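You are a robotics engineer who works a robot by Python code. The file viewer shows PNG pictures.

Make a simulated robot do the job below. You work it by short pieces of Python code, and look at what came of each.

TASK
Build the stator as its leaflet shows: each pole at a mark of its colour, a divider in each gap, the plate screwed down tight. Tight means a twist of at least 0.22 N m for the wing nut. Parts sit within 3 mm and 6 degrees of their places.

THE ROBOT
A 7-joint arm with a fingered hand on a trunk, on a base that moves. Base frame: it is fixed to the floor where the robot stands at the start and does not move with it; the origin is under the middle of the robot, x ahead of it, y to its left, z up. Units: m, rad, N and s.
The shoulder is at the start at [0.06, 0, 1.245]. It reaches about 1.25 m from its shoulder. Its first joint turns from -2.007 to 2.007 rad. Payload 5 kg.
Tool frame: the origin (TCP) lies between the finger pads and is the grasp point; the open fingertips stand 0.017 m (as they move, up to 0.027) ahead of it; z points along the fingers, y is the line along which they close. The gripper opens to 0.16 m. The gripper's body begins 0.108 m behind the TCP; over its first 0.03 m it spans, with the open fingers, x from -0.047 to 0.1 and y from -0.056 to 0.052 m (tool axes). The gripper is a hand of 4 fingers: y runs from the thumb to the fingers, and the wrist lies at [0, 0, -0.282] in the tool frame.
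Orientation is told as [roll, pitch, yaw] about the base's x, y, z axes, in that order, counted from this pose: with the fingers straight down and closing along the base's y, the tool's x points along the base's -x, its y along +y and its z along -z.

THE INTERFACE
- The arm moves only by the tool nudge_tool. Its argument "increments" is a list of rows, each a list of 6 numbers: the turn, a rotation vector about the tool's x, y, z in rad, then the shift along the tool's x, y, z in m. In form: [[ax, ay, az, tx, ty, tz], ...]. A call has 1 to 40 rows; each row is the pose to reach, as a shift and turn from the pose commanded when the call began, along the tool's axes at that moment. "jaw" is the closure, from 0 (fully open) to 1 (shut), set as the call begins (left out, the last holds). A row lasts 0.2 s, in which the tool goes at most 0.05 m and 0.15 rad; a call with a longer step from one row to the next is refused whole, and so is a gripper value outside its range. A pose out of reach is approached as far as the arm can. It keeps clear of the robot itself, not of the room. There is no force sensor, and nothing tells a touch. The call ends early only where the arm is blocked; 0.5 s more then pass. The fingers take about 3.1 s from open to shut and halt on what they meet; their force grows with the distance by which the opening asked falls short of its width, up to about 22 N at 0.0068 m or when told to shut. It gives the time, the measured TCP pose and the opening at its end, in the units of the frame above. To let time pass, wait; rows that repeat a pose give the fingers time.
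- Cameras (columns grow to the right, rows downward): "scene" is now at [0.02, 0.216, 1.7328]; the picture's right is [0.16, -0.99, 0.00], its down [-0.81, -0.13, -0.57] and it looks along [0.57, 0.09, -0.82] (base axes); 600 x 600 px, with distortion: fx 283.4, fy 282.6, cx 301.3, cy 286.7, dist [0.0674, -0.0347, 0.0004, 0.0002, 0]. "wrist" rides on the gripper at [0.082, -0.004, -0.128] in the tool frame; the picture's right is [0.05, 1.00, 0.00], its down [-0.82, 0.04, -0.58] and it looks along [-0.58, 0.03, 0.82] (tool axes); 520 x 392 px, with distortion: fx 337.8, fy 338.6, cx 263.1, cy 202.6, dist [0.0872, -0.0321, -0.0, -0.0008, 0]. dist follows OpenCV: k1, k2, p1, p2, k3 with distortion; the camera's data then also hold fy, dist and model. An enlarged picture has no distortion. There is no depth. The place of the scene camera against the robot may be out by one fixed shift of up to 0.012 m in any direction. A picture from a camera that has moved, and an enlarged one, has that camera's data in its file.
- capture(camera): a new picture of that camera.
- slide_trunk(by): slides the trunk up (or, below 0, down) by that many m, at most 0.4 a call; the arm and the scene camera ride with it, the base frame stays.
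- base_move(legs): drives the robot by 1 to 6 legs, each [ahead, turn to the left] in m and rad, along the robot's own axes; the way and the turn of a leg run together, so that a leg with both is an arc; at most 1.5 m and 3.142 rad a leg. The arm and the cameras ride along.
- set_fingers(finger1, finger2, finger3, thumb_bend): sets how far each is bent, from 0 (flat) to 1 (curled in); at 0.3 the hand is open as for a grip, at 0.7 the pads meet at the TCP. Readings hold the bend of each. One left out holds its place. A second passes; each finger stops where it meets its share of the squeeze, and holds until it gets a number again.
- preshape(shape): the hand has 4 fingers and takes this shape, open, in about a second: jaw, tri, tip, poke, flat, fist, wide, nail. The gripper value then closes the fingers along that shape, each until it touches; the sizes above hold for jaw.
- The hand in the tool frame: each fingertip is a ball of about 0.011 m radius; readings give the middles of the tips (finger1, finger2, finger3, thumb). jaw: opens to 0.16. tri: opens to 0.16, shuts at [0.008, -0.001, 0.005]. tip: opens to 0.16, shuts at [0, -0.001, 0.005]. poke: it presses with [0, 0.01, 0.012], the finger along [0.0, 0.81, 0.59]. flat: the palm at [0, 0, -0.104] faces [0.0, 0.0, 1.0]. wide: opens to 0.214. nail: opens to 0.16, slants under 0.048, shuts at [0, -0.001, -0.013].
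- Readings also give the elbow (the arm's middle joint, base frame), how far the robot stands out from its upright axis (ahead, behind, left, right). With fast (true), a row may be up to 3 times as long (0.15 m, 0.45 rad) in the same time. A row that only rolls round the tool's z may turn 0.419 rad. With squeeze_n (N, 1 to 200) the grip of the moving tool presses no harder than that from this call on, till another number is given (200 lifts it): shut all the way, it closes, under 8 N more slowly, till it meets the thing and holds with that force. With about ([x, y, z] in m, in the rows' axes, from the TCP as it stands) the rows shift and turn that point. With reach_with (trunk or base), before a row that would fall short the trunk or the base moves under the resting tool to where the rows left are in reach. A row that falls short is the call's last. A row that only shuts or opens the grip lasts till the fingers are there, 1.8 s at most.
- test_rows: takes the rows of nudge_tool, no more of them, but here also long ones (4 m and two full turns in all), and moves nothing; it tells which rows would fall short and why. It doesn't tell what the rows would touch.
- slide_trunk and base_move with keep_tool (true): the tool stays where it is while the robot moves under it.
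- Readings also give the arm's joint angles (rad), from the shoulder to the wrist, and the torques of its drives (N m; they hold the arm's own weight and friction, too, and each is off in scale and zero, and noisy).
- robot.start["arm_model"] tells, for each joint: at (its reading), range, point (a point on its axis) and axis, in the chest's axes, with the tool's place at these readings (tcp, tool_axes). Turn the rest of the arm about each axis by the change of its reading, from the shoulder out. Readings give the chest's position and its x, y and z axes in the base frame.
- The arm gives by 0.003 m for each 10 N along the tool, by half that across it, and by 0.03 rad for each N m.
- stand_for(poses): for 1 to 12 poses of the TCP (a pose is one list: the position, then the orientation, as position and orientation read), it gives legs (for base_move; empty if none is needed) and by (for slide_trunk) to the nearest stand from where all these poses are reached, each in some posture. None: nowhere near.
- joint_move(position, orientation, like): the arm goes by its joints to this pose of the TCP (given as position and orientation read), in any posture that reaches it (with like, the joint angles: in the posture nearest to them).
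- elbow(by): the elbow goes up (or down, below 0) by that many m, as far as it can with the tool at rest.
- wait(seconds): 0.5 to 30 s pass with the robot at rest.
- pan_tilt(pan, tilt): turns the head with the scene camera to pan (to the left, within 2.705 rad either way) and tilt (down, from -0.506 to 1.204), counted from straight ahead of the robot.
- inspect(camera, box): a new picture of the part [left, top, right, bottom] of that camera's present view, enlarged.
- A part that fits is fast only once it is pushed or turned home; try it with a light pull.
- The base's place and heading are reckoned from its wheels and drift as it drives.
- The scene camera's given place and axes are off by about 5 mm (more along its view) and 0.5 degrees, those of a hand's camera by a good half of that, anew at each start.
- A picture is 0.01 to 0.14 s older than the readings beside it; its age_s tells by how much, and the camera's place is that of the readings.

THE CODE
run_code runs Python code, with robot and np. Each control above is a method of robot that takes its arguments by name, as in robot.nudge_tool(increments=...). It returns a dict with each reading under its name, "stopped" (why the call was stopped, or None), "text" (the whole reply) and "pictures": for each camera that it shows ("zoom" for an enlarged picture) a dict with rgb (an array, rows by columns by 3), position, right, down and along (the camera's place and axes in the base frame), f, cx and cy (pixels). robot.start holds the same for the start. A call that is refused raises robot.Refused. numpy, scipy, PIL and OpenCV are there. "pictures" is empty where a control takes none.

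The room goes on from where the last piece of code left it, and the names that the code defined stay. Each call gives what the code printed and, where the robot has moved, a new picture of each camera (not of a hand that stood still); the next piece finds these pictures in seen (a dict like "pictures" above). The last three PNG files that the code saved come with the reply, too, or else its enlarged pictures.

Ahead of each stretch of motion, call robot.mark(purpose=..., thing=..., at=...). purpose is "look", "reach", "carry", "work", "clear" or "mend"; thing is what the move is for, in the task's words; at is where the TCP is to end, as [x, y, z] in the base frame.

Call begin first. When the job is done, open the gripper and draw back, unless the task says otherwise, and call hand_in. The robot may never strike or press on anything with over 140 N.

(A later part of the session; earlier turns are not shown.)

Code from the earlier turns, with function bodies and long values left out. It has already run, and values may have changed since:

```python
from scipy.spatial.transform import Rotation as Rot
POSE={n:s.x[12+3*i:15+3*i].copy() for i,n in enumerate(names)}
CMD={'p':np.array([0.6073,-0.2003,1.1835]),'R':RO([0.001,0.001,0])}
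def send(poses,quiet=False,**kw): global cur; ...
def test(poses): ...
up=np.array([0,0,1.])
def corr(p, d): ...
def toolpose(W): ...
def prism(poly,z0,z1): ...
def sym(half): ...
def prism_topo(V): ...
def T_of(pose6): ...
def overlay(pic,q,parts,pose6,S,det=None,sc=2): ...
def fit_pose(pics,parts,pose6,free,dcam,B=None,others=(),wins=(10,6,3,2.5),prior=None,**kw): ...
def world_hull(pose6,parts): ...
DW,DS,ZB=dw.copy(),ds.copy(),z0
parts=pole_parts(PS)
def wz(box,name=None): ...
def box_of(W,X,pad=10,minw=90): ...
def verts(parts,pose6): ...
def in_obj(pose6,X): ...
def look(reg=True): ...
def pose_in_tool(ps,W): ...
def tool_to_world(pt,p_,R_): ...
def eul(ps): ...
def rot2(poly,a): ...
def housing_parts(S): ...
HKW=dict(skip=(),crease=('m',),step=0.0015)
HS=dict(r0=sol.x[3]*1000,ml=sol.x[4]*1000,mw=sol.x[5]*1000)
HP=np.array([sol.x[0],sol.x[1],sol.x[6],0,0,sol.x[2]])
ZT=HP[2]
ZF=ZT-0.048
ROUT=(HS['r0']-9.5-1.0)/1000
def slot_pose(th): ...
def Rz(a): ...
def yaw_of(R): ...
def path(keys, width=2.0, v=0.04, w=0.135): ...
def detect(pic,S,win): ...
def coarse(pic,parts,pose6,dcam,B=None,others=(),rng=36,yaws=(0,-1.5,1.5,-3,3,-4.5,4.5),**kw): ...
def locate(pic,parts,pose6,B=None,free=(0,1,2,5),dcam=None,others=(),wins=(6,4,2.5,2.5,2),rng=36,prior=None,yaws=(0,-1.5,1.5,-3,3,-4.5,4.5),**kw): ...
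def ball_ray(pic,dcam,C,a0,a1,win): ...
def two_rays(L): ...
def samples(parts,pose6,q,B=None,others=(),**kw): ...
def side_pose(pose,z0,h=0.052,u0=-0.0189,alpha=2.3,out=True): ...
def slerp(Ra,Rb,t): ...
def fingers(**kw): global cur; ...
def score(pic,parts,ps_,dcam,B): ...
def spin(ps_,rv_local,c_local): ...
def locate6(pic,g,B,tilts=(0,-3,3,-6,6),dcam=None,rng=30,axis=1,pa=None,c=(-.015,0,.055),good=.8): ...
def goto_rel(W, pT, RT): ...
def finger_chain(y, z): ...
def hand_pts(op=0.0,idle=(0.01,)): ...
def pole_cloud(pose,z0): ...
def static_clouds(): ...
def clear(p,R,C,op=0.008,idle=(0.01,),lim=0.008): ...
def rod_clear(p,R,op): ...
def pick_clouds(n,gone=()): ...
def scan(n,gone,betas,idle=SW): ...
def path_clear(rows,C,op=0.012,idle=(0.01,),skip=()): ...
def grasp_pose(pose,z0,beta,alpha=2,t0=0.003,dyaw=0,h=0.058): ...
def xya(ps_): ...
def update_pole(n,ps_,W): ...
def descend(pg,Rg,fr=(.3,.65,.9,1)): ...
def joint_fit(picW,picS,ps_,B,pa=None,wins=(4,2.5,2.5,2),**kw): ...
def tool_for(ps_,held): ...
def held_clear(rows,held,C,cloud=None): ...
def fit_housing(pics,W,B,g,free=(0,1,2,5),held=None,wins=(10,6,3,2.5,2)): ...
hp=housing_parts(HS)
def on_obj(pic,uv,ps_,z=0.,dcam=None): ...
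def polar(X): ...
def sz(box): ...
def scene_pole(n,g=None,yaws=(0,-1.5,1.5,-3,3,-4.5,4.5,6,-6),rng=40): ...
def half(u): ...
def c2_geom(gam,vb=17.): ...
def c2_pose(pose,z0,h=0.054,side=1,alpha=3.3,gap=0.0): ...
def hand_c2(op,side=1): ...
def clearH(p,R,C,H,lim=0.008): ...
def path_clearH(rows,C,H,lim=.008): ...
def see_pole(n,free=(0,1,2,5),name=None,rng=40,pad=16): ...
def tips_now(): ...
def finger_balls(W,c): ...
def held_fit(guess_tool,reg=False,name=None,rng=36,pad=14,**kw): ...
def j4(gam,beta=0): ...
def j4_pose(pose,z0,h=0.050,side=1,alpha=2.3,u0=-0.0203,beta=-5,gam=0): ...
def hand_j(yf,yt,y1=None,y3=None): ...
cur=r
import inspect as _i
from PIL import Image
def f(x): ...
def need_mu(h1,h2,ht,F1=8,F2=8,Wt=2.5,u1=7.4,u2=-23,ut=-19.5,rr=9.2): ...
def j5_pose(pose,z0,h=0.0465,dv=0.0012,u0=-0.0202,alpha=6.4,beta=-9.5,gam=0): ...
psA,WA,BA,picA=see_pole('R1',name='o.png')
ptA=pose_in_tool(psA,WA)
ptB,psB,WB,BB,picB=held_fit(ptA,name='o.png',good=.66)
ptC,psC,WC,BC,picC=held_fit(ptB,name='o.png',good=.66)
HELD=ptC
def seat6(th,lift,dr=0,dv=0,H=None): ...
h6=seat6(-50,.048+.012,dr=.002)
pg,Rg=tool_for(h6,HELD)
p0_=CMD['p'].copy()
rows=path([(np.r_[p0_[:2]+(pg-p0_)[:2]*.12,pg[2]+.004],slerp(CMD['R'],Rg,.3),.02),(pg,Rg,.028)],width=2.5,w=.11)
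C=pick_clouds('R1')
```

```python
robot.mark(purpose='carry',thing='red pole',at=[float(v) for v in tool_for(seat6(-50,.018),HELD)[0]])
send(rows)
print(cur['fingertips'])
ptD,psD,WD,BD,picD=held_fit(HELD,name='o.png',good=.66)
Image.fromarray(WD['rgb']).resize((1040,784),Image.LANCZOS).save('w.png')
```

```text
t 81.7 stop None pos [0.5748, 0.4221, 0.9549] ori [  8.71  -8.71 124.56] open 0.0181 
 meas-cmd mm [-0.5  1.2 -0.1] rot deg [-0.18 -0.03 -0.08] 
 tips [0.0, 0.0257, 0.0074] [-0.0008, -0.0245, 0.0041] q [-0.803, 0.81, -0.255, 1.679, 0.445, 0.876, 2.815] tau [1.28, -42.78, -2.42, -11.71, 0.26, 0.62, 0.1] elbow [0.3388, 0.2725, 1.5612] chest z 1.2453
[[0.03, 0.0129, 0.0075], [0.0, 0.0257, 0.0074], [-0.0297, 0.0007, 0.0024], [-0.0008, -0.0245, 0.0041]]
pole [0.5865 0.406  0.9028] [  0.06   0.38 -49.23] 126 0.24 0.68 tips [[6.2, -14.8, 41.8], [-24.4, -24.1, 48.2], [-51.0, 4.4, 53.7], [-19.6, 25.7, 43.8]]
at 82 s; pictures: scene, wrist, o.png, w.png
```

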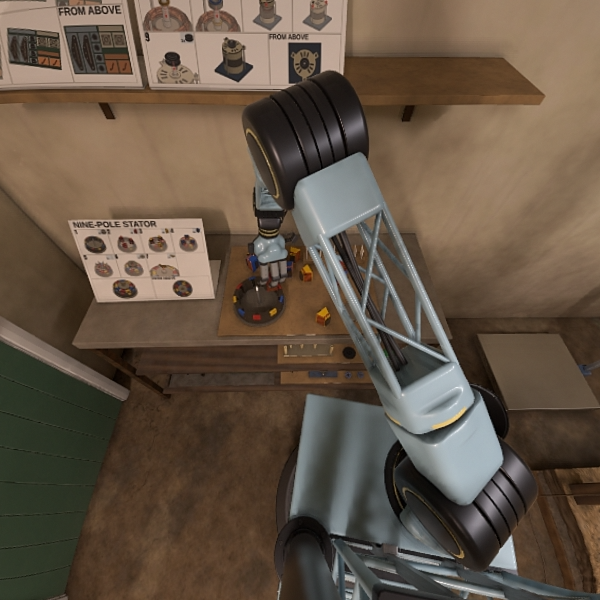

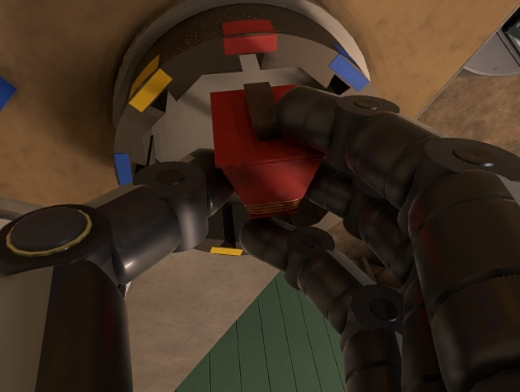

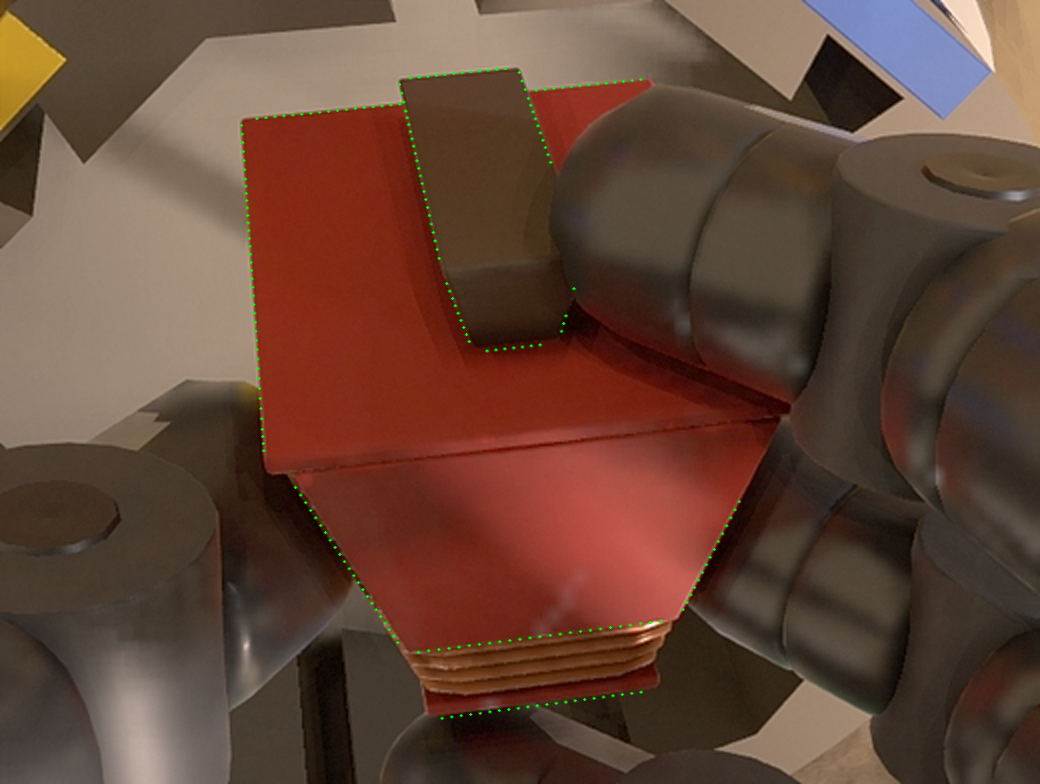

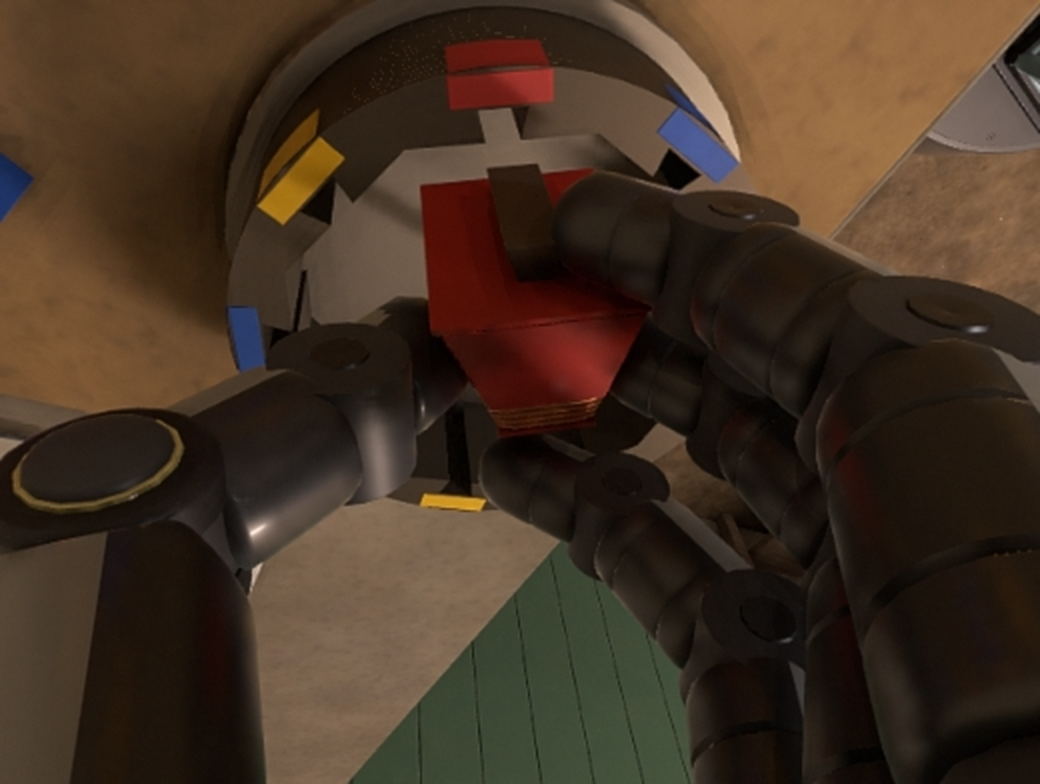

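```python
HELD=ptD
zA=wz([110,0,380,204]);zB=wz([205,20,295,88],'z.png');zC=wz([90,130,270,266])
g=HP.copy()
g0=coarse(zA,hp,g,DW,BD,world_hull(psD,parts),rng=24,yaws=(0,-1,1),**HKW)
h1,i1=fit_housing([zA,zB,zC],WD,BD,g0,free=(0,1,2,5),held=psD,wins=(8,5,3,2.5,2));print(h1,eul(h1),i1)
h2,i2=fit_housing([zA,zB,zC],WD,BD,h1,free=(0,1,2,3,4,5),held=psD,wins=(3,2.5,2));print(h2,eul(h2),i2)
def rel_slot(ps_,h,th):
    k=round((th-np.degrees(HP[5]))/40);Rh,t=T_of(h);Rs=Rh@Rz(np.radians(40*k));R,tp=T_of(ps_)
    P=np.array([[.0083,0,.0116],[0,0,0],[.0083,0,.0477]])@R.T+tp
    return np.round(((P-t)@Rs)*1000,2),np.round(np.degrees(Rot.from_matrix(Rs.T@R).as_rotvec()),2)
print(rel_slot(psD,h1,-50),rel_slot(psD,h2,-50))
q=corr(zA,DW);Image.fromarray(overlay(zA,q,hp,h2,samples(hp,h2,q,BD,world_hull(psD,parts),**HKW))).save('o.png')
q=corr(zB,DW);Image.fromarray(overlay(zB,q,hp,h2,samples(hp,h2,q,BD,world_hull(psD,parts),**HKW))).save('o2.png')
```

```text
[0.543  0.4569 0.8912 0.     0.     0.5246] [ 0.    0.   30.06] {'n': 276, 'med': 0.18, 'inl': 1.0, 'sd': array([0.03, 0.04, 0.09, 0.5 ])}
[0.5429 0.457  0.8911 0.0016 0.0013 0.5241] [ 0.11  0.05 30.03] {'n': 293, 'med': 0.13, 'inl': 1.0, 'sd': array([0.03, 0.05, 0.1 , 1.1 , 1.25, 0.52])}
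(array([[75.29,  0.62, 23.07],
       [66.91,  0.53, 11.53],
       [75.53,  0.58, 59.17]]), array([0.05, 0.38, 0.71])) (array([[75.35,  0.61, 23.37],
       [67.  ,  0.52, 11.81],
       [75.53,  0.56, 59.47]]), array([0.08, 0.27, 0.74]))
at 82 s; pictures: z.png, o.png, o2.png
```

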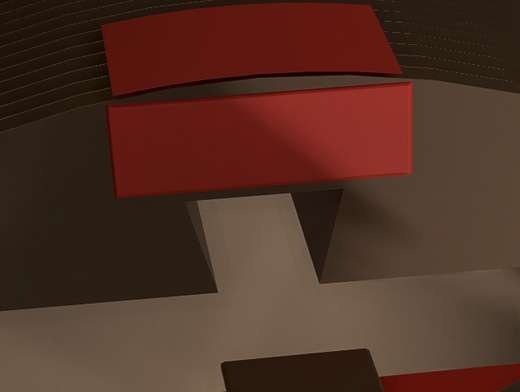

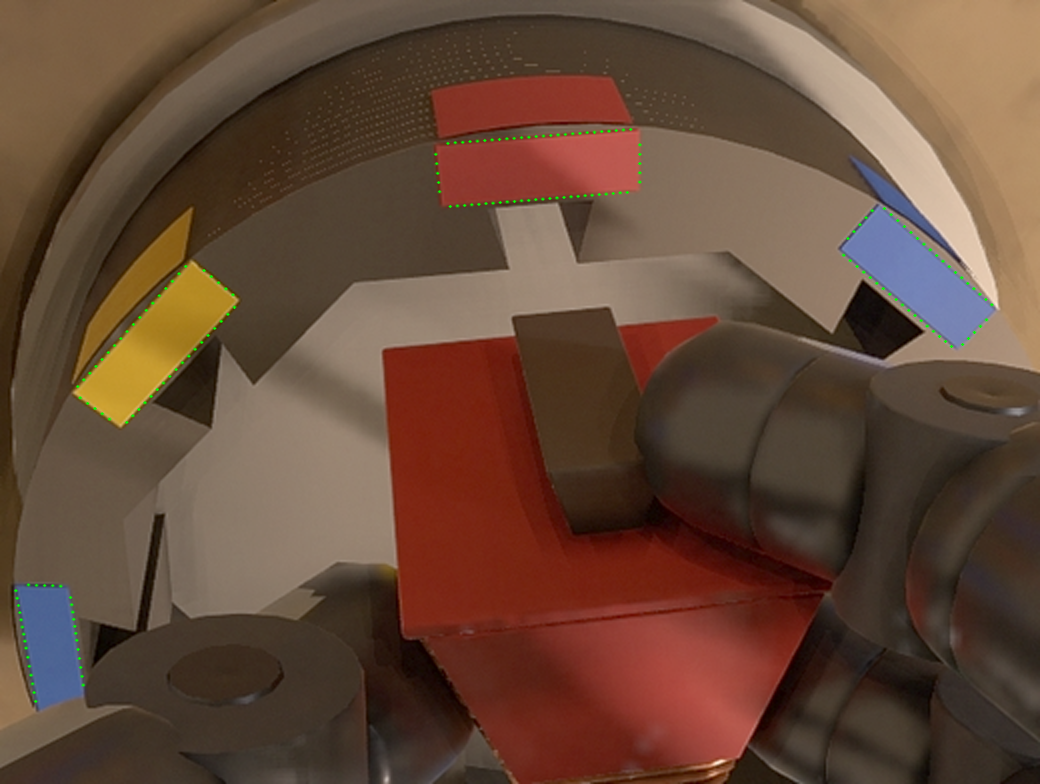

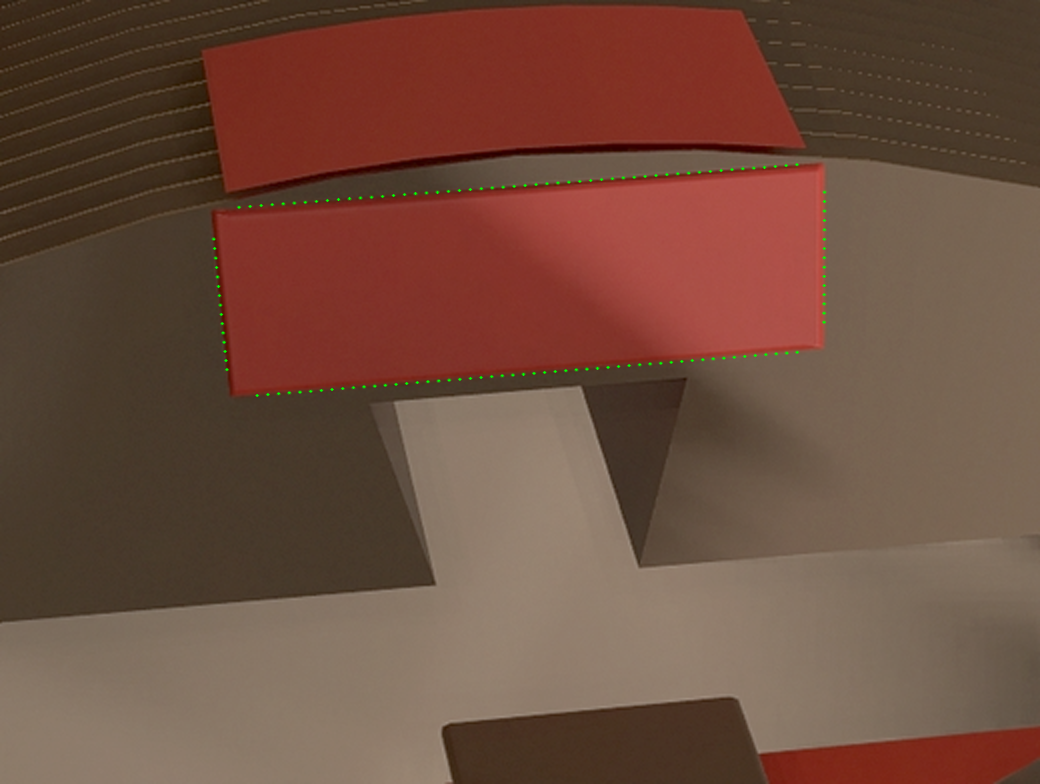

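```python
def slot6(h,th,lift,r=None,dv=0):
    # wanted pole pose (bottom 'lift' above the floor) in the frame of housing fit h
    k=round((th-np.degrees(HP[5]))/40);Rh,t=T_of(h);Rs=Rh@Rz(np.radians(40*k));r=ROUT if r is None else r
    return np.r_[t+Rs@np.array([r,dv,-.048+lift]),Rot.from_matrix(Rs).as_rotvec()]
def see_both(th,hguess,held,name=None,fast=False):
    W,B=look();g=tool_to_world(held,*toolpose(W));pic=wz(box_of(W,verts(parts,g),pad=14))
    ps_,info=locate6(pic,g,B,rng=20,good=.62,tilts=(0,-2,2,-4,4));pt=pose_in_tool(ps_,W);oth=world_hull(ps_,parts)
    k=round((th-np.degrees(HP[5]))/40);Rh,t=T_of(hguess)
    mk=lambda ks:np.vstack([hp['m%d'%(j%9)] for j in ks])@Rh.T+t
    zA=wz(box_of(W,mk([k-1,k,k+1]),pad=14));zB=wz(box_of(W,np.vstack([mk([k]),verts({'t':parts['tongue']},ps_)[:4]]),pad=10));zC=wz(box_of(W,mk([k+1,k+2,k+3]),pad=10))
    g0=coarse(zA,hp,hguess,DW,B,oth,rng=24,yaws=(0,-1,1),**HKW)
    h,i1=fit_housing([zA,zB,zC],W,B,g0,free=(0,1,2,5),held=ps_,wins=(8,5,3,2.5,2))
    a,b=rel_slot(ps_,h,th)
    print('pole n/med/score',info['n'],info['med'],info['score'],'tips',np.round(in_obj(pt,tips_now())*1000,1).tolist())
    print('housing',h[:3],round(eul(h)[2],2),i1['n'],i1['med'],'\n tongue tip (r,v,z)',a[0],'face bottom',a[1],'tongue top',a[2],'rot',b)
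    if name:
        q=corr(zB,DW);Image.fromarray(overlay(zB,q,hp,h,samples(hp,h,q,B,oth,**HKW))).save(name)
        q=corr(pic,DW);Image.fromarray(overlay(pic,q,parts,ps_,samples(parts,ps_,q,B))).save('p'+name)
    return dict(W=W,B=B,pt=pt,ps=ps_,h=h,rel=a,rot=b,zB=zB,pic=pic)
pT,RT=tool_for(slot6(h1,-50,.048-.0116+.002),HELD);pg,Rg=goto_rel(WD,pT,RT);print((pg-CMD['p'])*1000)
send(descend(pg,Rg))
E1=see_both(-50,h1,HELD,'o.png')
```

```text
[  1.0899  -1.6358 -21.271 ]
t 83.3 stop None pos [0.5757, 0.4192, 0.9339] ori [  8.88  -8.42 124.05] open 0.0181 
 meas-cmd mm [-0.7 -0.   0.1] rot deg [-0.18  0.16  0.14] 
 tips [0.0, 0.0257, 0.0074] [-0.0008, -0.0245, 0.0041] q [-0.799, 0.841, -0.253, 1.676, 0.454, 0.852, 2.813] tau [-0.18, -43.36, -2.21, -10.33, 0.02, 0.71, 0.2] elbow [0.3483, 0.2774, 1.5506] chest z 1.2453
pole n/med/score 121 0.15 0.58 tips [[6.0, -14.9, 43.0], [-24.8, -23.9, 48.3], [-51.1, 5.0, 53.7], [-19.5, 26.0, 43.9]]
housing [0.5437 0.4582 0.891 ] 30.0 223 0.13 
 tongue tip (r,v,z) [78.05  0.33  1.91] face bottom [69.73  0.17 -9.67] tongue top [78.11  0.38 38.01] rot [-0.08  0.11  0.97]
at 83 s; pictures: scene, wrist, o.png, po.png
```

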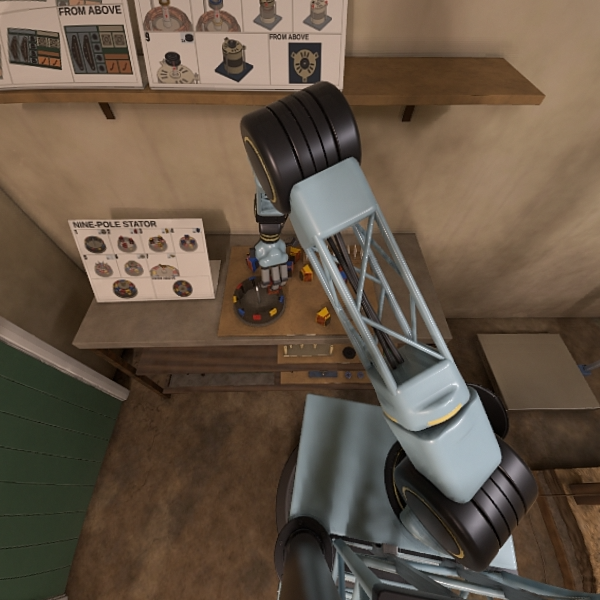

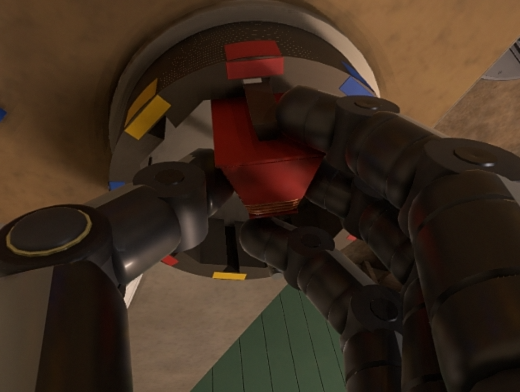

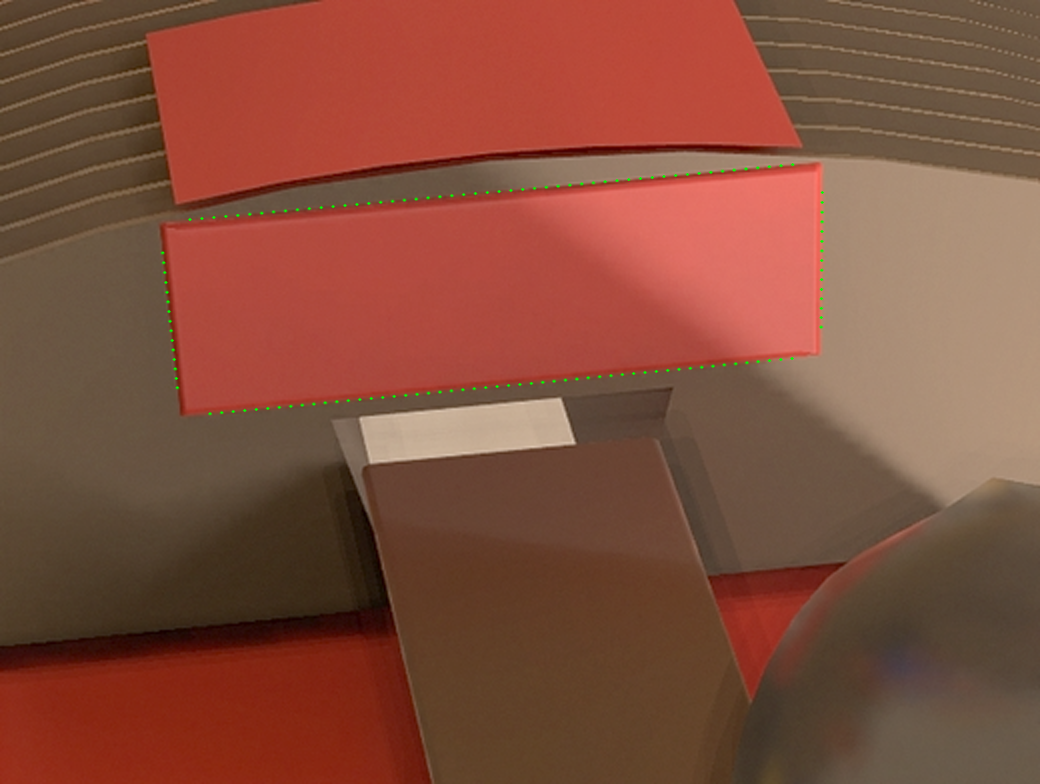

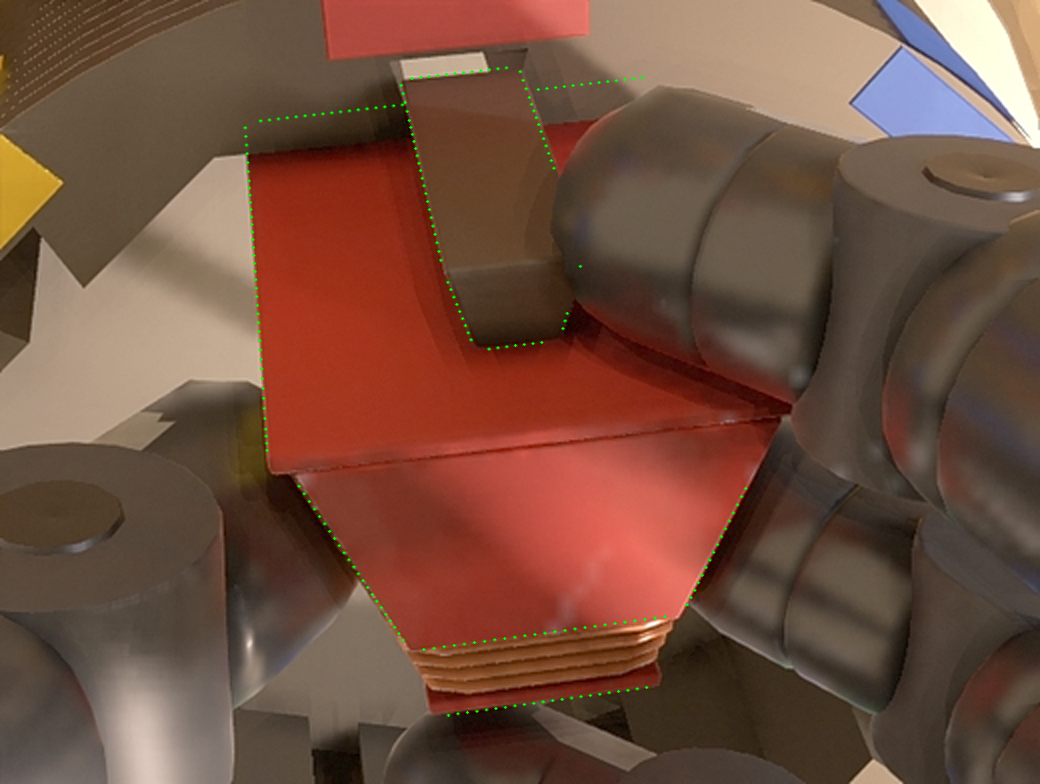

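```python
print(rel_slot(tool_to_world(HELD,*toolpose(E1['W'])),E1['h'],-50))
pg=CMD['p'].copy();Rg=CMD['R'].copy()
send([(pg-up*.003,Rg),(pg-up*.006,Rg)])
print(cur['fingertips'])
E2=see_both(-50,E1['h'],HELD,'o.png');print(rel_slot(tool_to_world(HELD,*toolpose(E2['W'])),E2['h'],-50))
```

```text
(array([[77.99,  0.22,  2.08],
       [69.69,  0.17, -9.53],
       [77.97,  0.26, 38.18]]), array([-0.07, -0.03,  0.28]))
t 84.1 stop None pos [0.5762, 0.4198, 0.9284] ori [  8.88  -8.42 124.05] open 0.0181 
 meas-cmd mm [-0.2  0.6  0.6] rot deg [-0.18  0.16  0.14] 
 tips [0.0, 0.0257, 0.0074] [-0.0008, -0.0245, 0.0041] q [-0.798, 0.848, -0.25, 1.677, 0.457, 0.843, 2.81] tau [0.49, -43.2, -2.74, -11.43, 0.15, 0.61, 0.1] elbow [0.3473, 0.2817, 1.5451] chest z 1.246
[[0.0298, 0.0131, 0.0064], [0.0, 0.0257, 0.0074], [-0.0297, 0.0007, 0.0024], [-0.0008, -0.0245, 0.0041]]
pole n/med/score 104 0.19 0.55 tips [[5.9, -14.9, 42.9], [-25.0, -24.0, 47.8], [-51.4, 4.8, 53.0], [-19.7, 25.9, 43.5]]
housing [0.5426 0.4576 0.8906] 29.93 251 0.14 
 tongue tip (r,v,z) [78.01 -0.43 -3.7 ] face bottom [ 69.55  -0.59 -15.19] tongue top [78.51 -0.31 32.39] rot [-0.18  0.79  0.82]
(array([[ 78.13,  -0.51,  -3.63],
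       [ 69.82,  -0.57, -15.22],
       [ 78.17,  -0.44,  32.47]]), array([-0.1 ,  0.06,  0.28]))
at 84 s; pictures: scene, wrist, o.png, po.png
```

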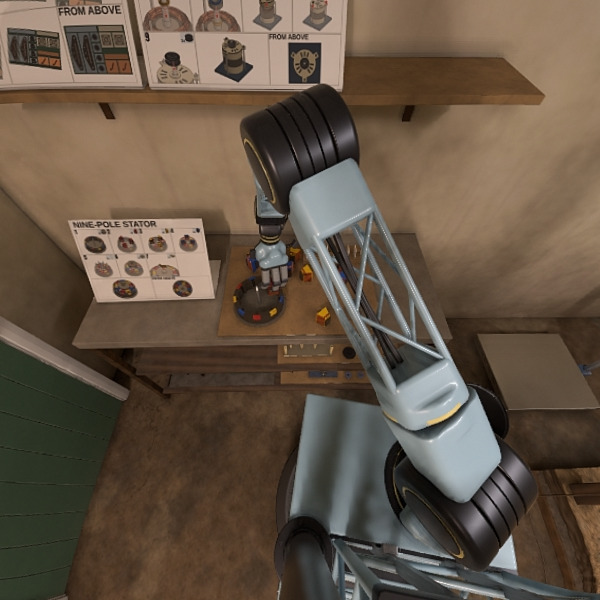

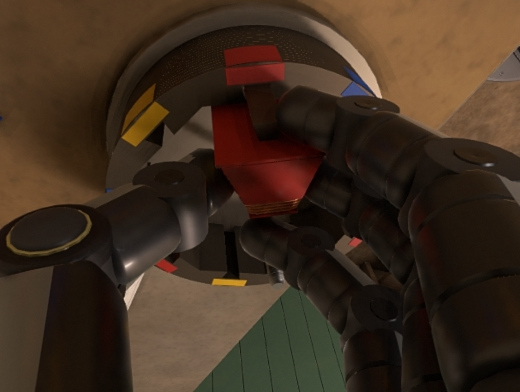

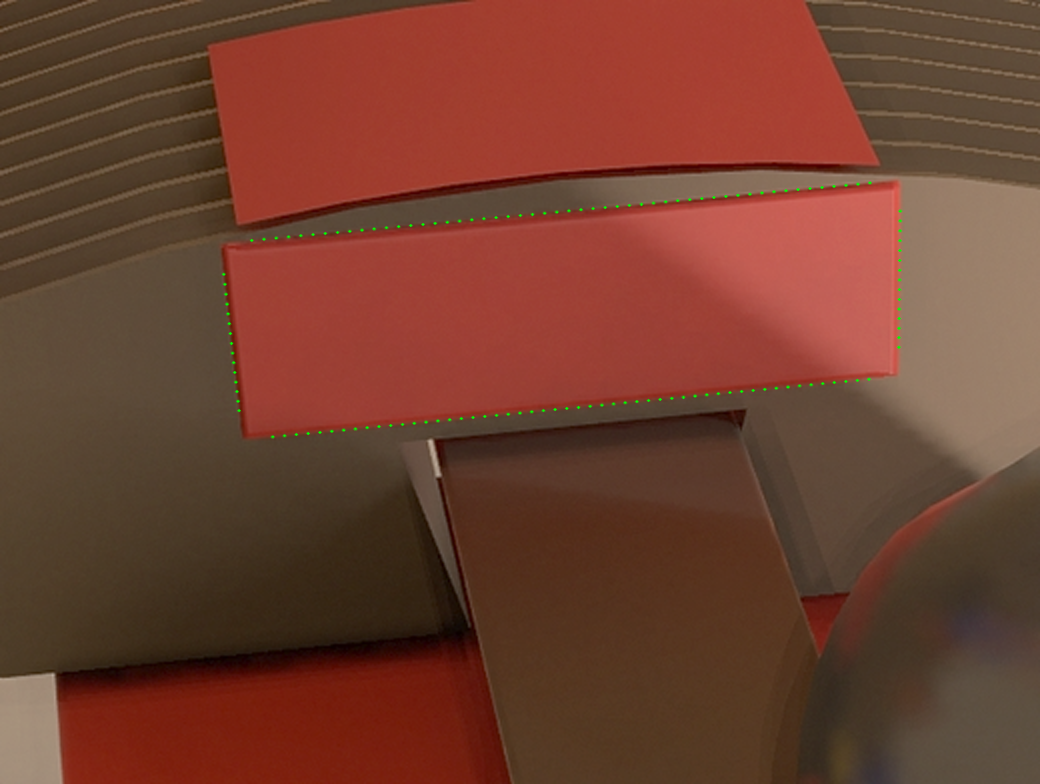

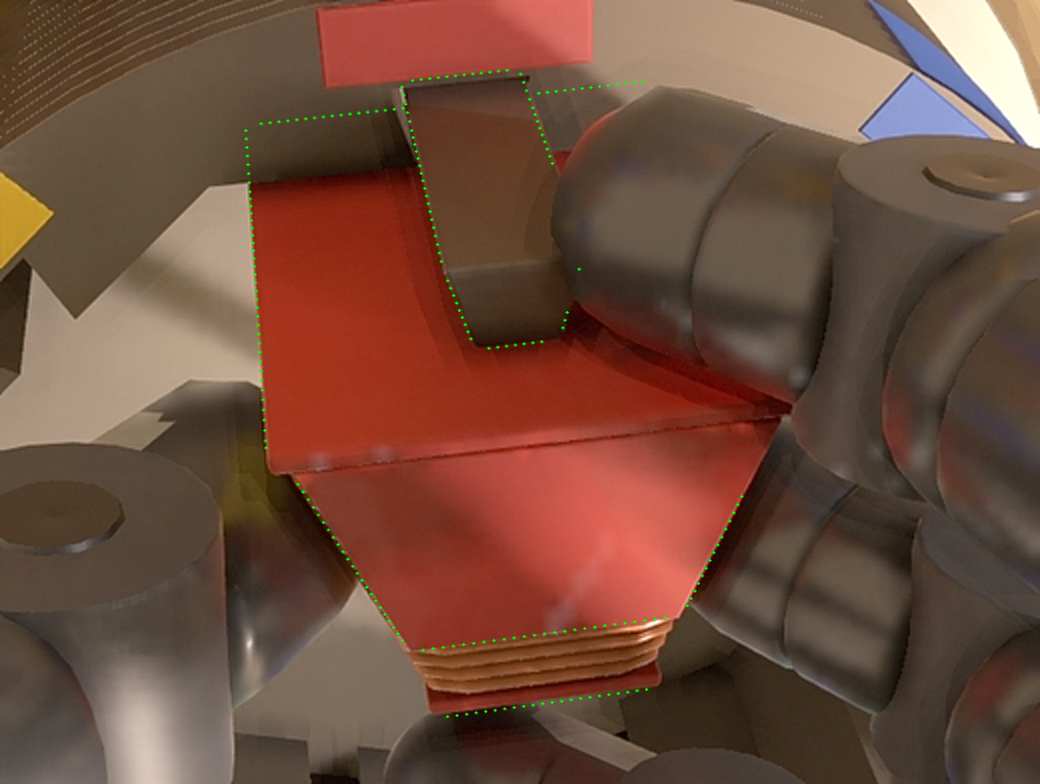

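```python
pg=CMD['p'].copy();Rg=CMD['R'].copy()
send([(pg-up*d,Rg) for d in(.005,.011,.015)])
print(cur['fingertips'])
E3=see_both(-50,E2['h'],HELD);print(rel_slot(tool_to_world(HELD,*toolpose(E3['W'])),E3['h'],-50))
```

```text
t 85.2 stop None pos [0.576, 0.4213, 0.9133] ori [  8.88  -8.42 124.05] open 0.0181 
 meas-cmd mm [-0.4  2.1  0.5] rot deg [-0.18  0.16  0.14] 
 tips [0.0, 0.0257, 0.0074] [-0.0008, -0.0245, 0.0041] q [-0.794, 0.873, -0.244, 1.672, 0.464, 0.827, 2.803] tau [-0.29, -43.95, -2.71, -11.04, 0.11, 0.66, 0.07] elbow [0.3543, 0.2852, 1.535] chest z 1.246
[[0.0298, 0.0131, 0.0064], [0.0, 0.0257, 0.0074], [-0.0297, 0.0007, 0.0024], [-0.0008, -0.0245, 0.0041]]
pole n/med/score 96 0.19 0.48 tips [[5.8, -14.9, 42.9], [-25.0, -23.8, 48.3], [-51.2, 5.1, 53.9], [-19.5, 26.1, 44.0]]
housing [0.5438 0.4559 0.8909] 30.0 204 0.13 
 tongue tip (r,v,z) [ 78.5    0.19 -19.6 ] face bottom [ 70.24  -0.04 -31.23] tongue top [78.37  0.37 16.49] rot [-0.29 -0.19  1.16]
(array([[ 78.12,   0.14, -19.55],
       [ 69.82,   0.07, -31.15],
       [ 78.11,   0.24,  16.55]]), array([-0.15, -0.  ,  0.27]))
at 85 s; pictures: scene, wrist, 291_zoom.png, 292_zoom.png, 293_zoom.png
```

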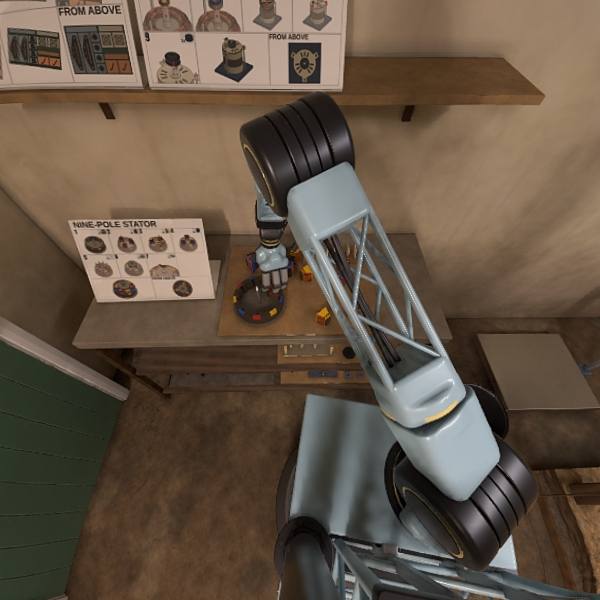

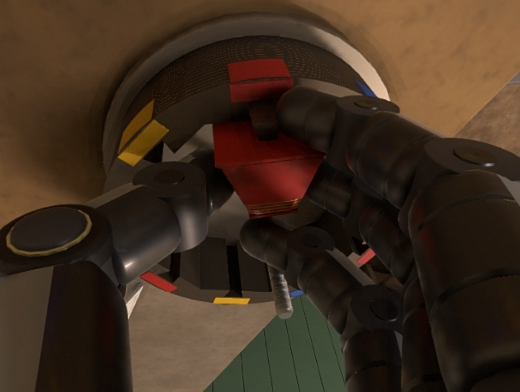

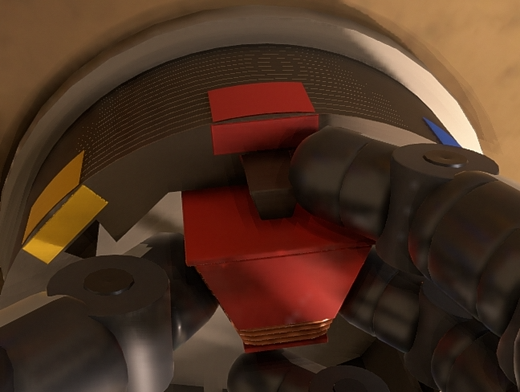

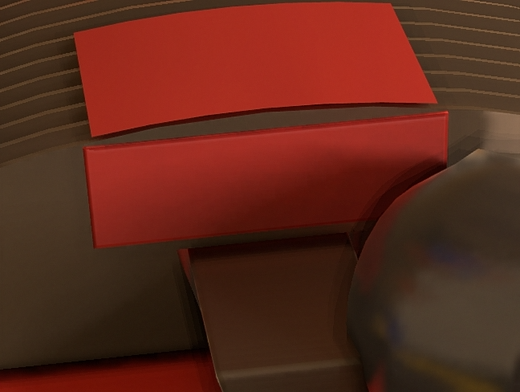

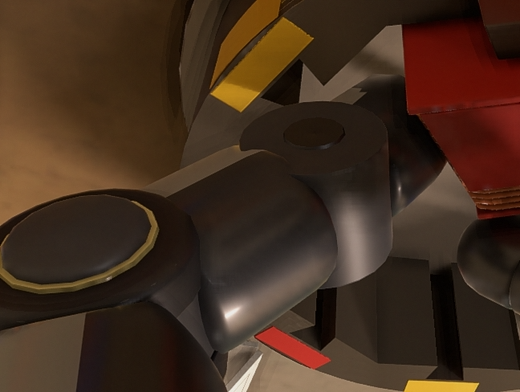

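```python
robot.mark(purpose='clear',thing='red pole',at=[float(v) for v in CMD['p']])
send([(CMD['p'].copy(),Rg)],jaw=0.75)
W,B=look();Image.fromarray(W['rgb']).resize((1040,784),Image.LANCZOS).save('w.png');z_=wz([170,50,360,193],'z.png');print(cur['fingertips'])
```

```text
t 87.0 stop None pos [0.5755, 0.42, 0.9132] ori [  8.88  -8.42 124.05] open 0.0422 
 meas-cmd mm [-0.9  0.8  0.4] rot deg [-0.18  0.16  0.14] 
 tips [0.0005, 0.0326, 0.0061] [0.0, -0.034, 0.004] q [-0.794, 0.873, -0.244, 1.674, 0.466, 0.826, 2.803] tau [0.05, -41.34, -2.86, -10.74, -0.04, 0.23, 0.1] elbow [0.3539, 0.2875, 1.5361] chest z 1.246
[[0.0299, 0.0307, 0.0063], [0.0005, 0.0326, 0.0061], [-0.0302, 0.03, 0.0063], [0.0, -0.034, 0.004]]
at 87 s; pictures: scene, wrist, w.png, z.png
```

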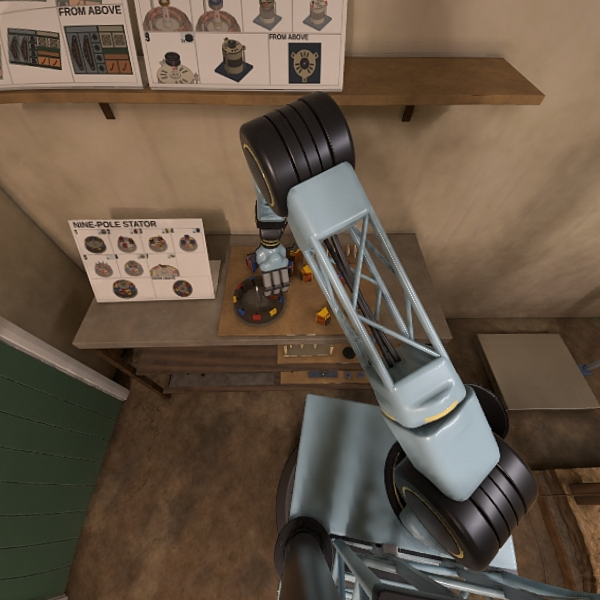

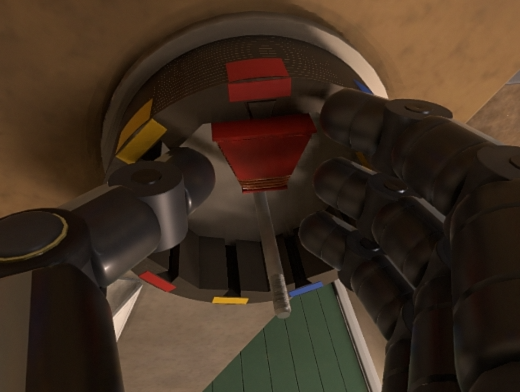

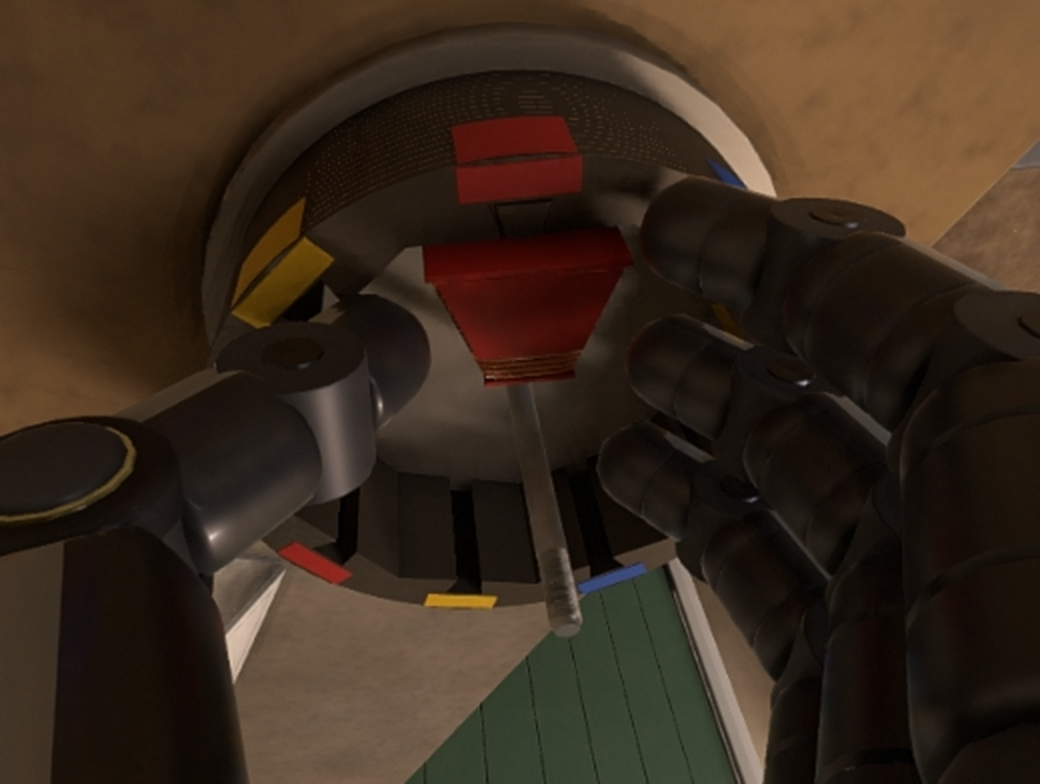

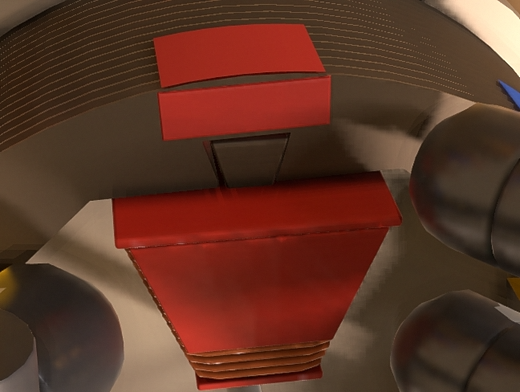

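```python
def check_seat(th,hguess,name=None):
    W,B=look(False);k=round((th-np.degrees(HP[5]))/40);Rh,t=T_of(hguess);g=slot6(hguess,th,0,r=.0698);oth=world_hull(g,parts)
    mk=lambda ks:np.vstack([hp['m%d'%(j%9)] for j in ks])@Rh.T+t
    zA=wz(box_of(W,mk([k-1,k,k+1]),pad=14));zC=wz(box_of(W,mk([k+3,k+4,k+5]),pad=10))
    g0=coarse(zA,hp,hguess,DW,B,oth,rng=24,yaws=(0,-1,1),**HKW);h,i1=fit_housing([zA,zC],W,B,g0,held=g,wins=(8,5,3,2.5,2))
    g=slot6(h,th,0,r=.0698);top=verts(parts,g);pic=wz(box_of(W,top[top[:,2]>g[2]+.04],pad=16))
    ring=world_hull(h,{'w':prism(rot2(sym([(.088,.03),(.0706,.03)]),np.radians(40*k)),-.05,-.0006)})
    ps_,info=locate(pic,parts,g,B,free=(0,1,2,5),others=ring,rng=30,yaws=(0,-1.5,1.5));a,b=rel_slot(ps_,h,th)
    print('seat: face bottom (r,v,z)',a[1],'tongue top',a[2],'rot',b,info['n'],info['med'],'| housing',h[:3],round(eul(h)[2],2))
    if name: q=corr(pic,DW);Image.fromarray(overlay(pic,q,parts,ps_,samples(parts,ps_,q,B,ring))).save(name)
    return h,ps_,W
hS,_,_=check_seat(-50,E3['h'],'o.png')
SEATED={'R1':-50}
def clouds(n=None):
    C=static_clouds()
    for m in POSE:
        if m in SEATED: C[m]=pole_cloud(slot_pose(SEATED[m]),ZF)
        elif m!=n: C[m]=pole_cloud(POSE[m],ZB)
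    return C
for n in POSE:
    if n in SEATED: continue
    pg,Rg=j5_pose(POSE[n],ZB);C=clouds(n)
    print(n,np.round(POSE[n][:2],3),round(np.degrees(POSE[n][2])),path_clearH([(pg+up*d,Rg) for d in(0,.01,.02,.04)],C,hand_j(35,-36),.012))
```

```text
Traceback (most recent call last):
  File "code102", line 13, in <module>
    hS,_,_=check_seat(-50,E3['h'],'o.png')
           ~~~~~~~~~~^^^^^^^^^^^^^^^^^^^^^
  File "code102", line 8, in check_seat
    ring=world_hull(h,{'w':prism(rot2(sym([(.088,.03),(.0706,.03)]),np.radians(40*k)),-.05,-.0006)})
  File "code25", line 9, in world_hull
    N,d,_=prism_topo(parts[k]@R.T+t);out.append((N,d))
                     ~~~~~^^^
KeyError: 'body'
at 87 s; pictures: 300_zoom.png, 301_zoom.png, 302_zoom.png
```

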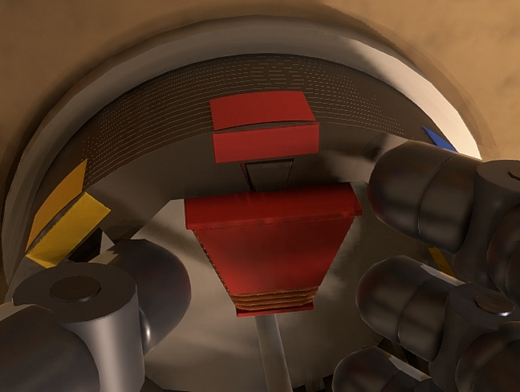

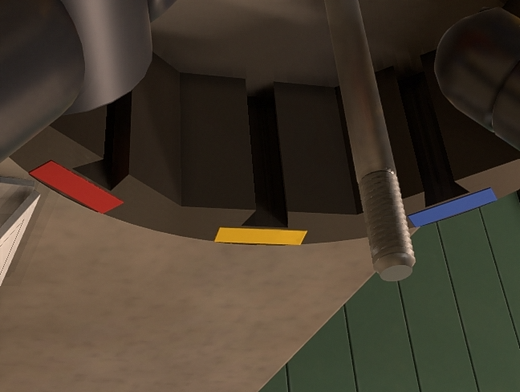

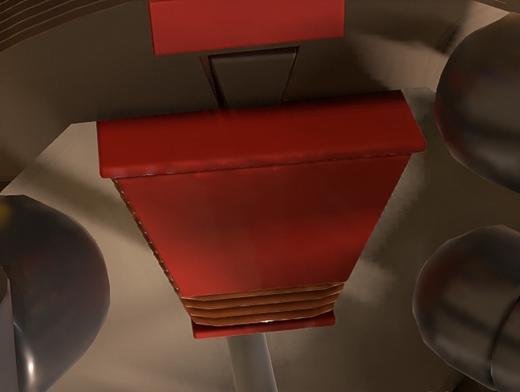

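```python
def hull_of(pose6,pa):
    R,t=T_of(pose6);return [prism_topo(v@R.T+t)[:2] for v in pa.values()]
def ring_hull(h,k): return hull_of(h,{j:prism(rot2(sym([(.088,.03),(.0706,.03)]),np.radians(40*j)),-.05,-.0008) for j in(k-1,k,k+1)})
def check_seat(th,hguess,name=None):
    W,B=look(False);k=round((th-np.degrees(HP[5]))/40);Rh,t=T_of(hguess);g=slot6(hguess,th,0,r=.0698)
    mk=lambda ks:np.vstack([hp['m%d'%(j%9)] for j in ks])@Rh.T+t
    oth=world_hull(g,parts)+sum([world_hull(slot6(hguess,a,0),parts) for a in SEATED.values() if a!=th],[])
    zA=wz(box_of(W,mk([k-1,k,k+1]),pad=14));zC=wz(box_of(W,mk([k+3,k+4,k+5]),pad=10))
    g0=coarse(zA,hp,hguess,DW,B,oth,rng=24,yaws=(0,-1,1),**HKW);h,i1=fit_pose([zA,zC],hp,g0,[0,1,2,5],DW,B,oth,wins=(8,5,3,2.5,2),**HKW)
    g=slot6(h,th,0,r=.0698);top=verts(parts,g);pic=wz(box_of(W,top[top[:,2]>g[2]+.04],pad=16))
    ring=ring_hull(h,k)+sum([world_hull(slot6(h,a,0),parts) for a in SEATED.values() if a!=th],[])
    ps_,info=locate(pic,parts,g,B,free=(0,1,2,5),others=ring,rng=30,yaws=(0,-1.5,1.5));a,b=rel_slot(ps_,h,th)
    print('seat: face bottom (r,v,z)',a[1],'tongue top',a[2],'rot',b,info['n'],info['med'],'| housing',h[:3],round(eul(h)[2],2))
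    q=corr(pic,DW);Image.fromarray(overlay(pic,q,parts,ps_,samples(parts,ps_,q,B,ring))).save(name or 'o.png')
    return h,ps_,W
SEATED={'R1':-50}
hS,_,_=check_seat(-50,E3['h'],'o.png')
def clouds(n=None):
    C=static_clouds()
    for m in POSE:
        if m in SEATED: C[m]=pole_cloud(slot_pose(SEATED[m]),ZF)
        elif m!=n: C[m]=pole_cloud(POSE[m],ZB)
    return C
for n in POSE:
    if n in SEATED: continue
    pg,Rg=j5_pose(POSE[n],ZB);C=clouds(n)
    print(n,np.round(POSE[n][:2],3),round(np.degrees(POSE[n][2])),path_clearH([(pg+up*d,Rg) for d in(0,.01,.02,.04)],C,hand_j(35,-36),.012))
```

```text
seat: face bottom (r,v,z) [ 69.74  -0.18 -48.25] tongue top [78.03 -0.5  -0.55] rot [ 0.    0.   -2.19] 52 0.26 | housing [0.5434 0.4558 0.8917] 30.08
Y1 [0.516 0.227] 51 {}
B1 [0.702 0.512] -109 {}
R2 [0.775 0.441] -65 {}
B2 [0.685 0.151] -94 {'thumb/R3': (-5.3, 0)}
R3 [0.756 0.182] -254 {'thumb/B2': (-4.5, 0), 'f2/div': (-9.3, 0), 'f1/div': (-10.2, 0), 'f3/div': (-6.9, 0)}
Y2 [0.788 0.365] -11 {'thumb/R2': (9.5, 0), 'f2/div': (-5.4, 0), 'f1/div': (-9.9, 0)}
B3 [0.713 0.384] 18 {'f1/Y2': (6.7, 0), 'f3/Y3': (-2.0, 0)}
Y3 [0.695 0.293] -56 {}
at 87 s; pictures: o.png
```

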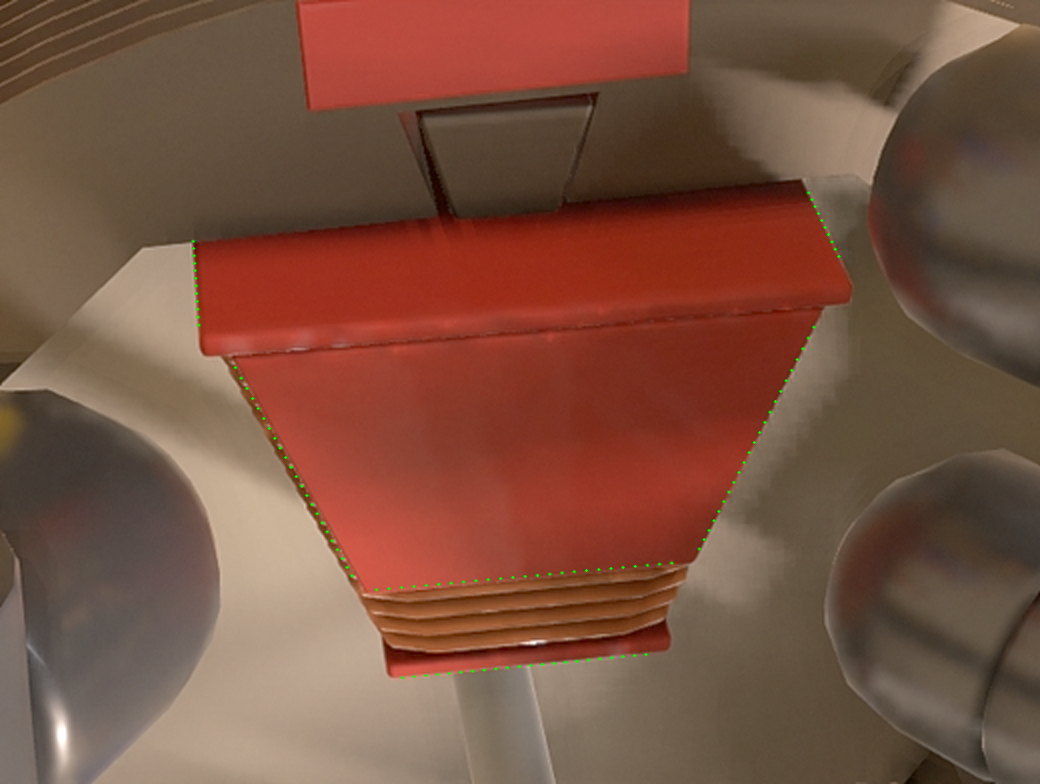

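```python
def reach_rows(n,hov=.04,rise=.045,via=None,**kw):
    pg,Rg=j5_pose(POSE[n],ZB,**kw);ph=pg+up*hov;p0_=CMD['p'].copy();R0_=CMD['R'].copy()
    keys=[(p0_+up*rise,R0_,.03)]
    if via is not None: keys+=via
    keys+=[(ph+up*.012,Rg,.04),(ph,Rg,.015)]
    return path(keys,width=2.0,w=.135),pg
rows,pgr=reach_rows('R2')
print(len(rows),path_clearH(rows,clouds(),hand_j(37,-38),.010),test(rows))
robot.mark(purpose='reach',thing='red pole',at=[float(v) for v in pgr])
send(rows,jaw=0.70)
psA,WA,BA,picA=see_pole('R2',name='o.png')
```

```text
10 {'thumb/hous': (7.5, 0), 'thumb/R1': (8.5, 0)} every row is in reach
t 89.5 stop None pos [0.7677, 0.4585, 0.925] ori [  6.59  -9.51 113.67] open 0.0474 
 meas-cmd mm [-0.1 -0.5  0.1] rot deg [0.03 0.12 0.1 ] 
 tips [-0.0001, 0.035, 0.0055] [0.0007, -0.0373, 0.0049] q [-0.658, 1.127, -0.29, 1.068, 0.487, 1.119, 2.986] tau [-0.73, -49.92, -2.38, -14.2, 0.11, 0.37, 0.12] elbow [0.4376, 0.2775, 1.4203] chest z 1.2458
R2 [0.7767 0.4388 0.8341] [  0.     0.   -65.71] 166 0.12 0.67 
 tips [[6.7, -33.5, 83.7], [-22.8, -34.1, 89.3], [-52.6, -32.1, 93.1], [-23.3, 37.7, 81.5]]
at 89 s; pictures: scene, wrist, o.png
```

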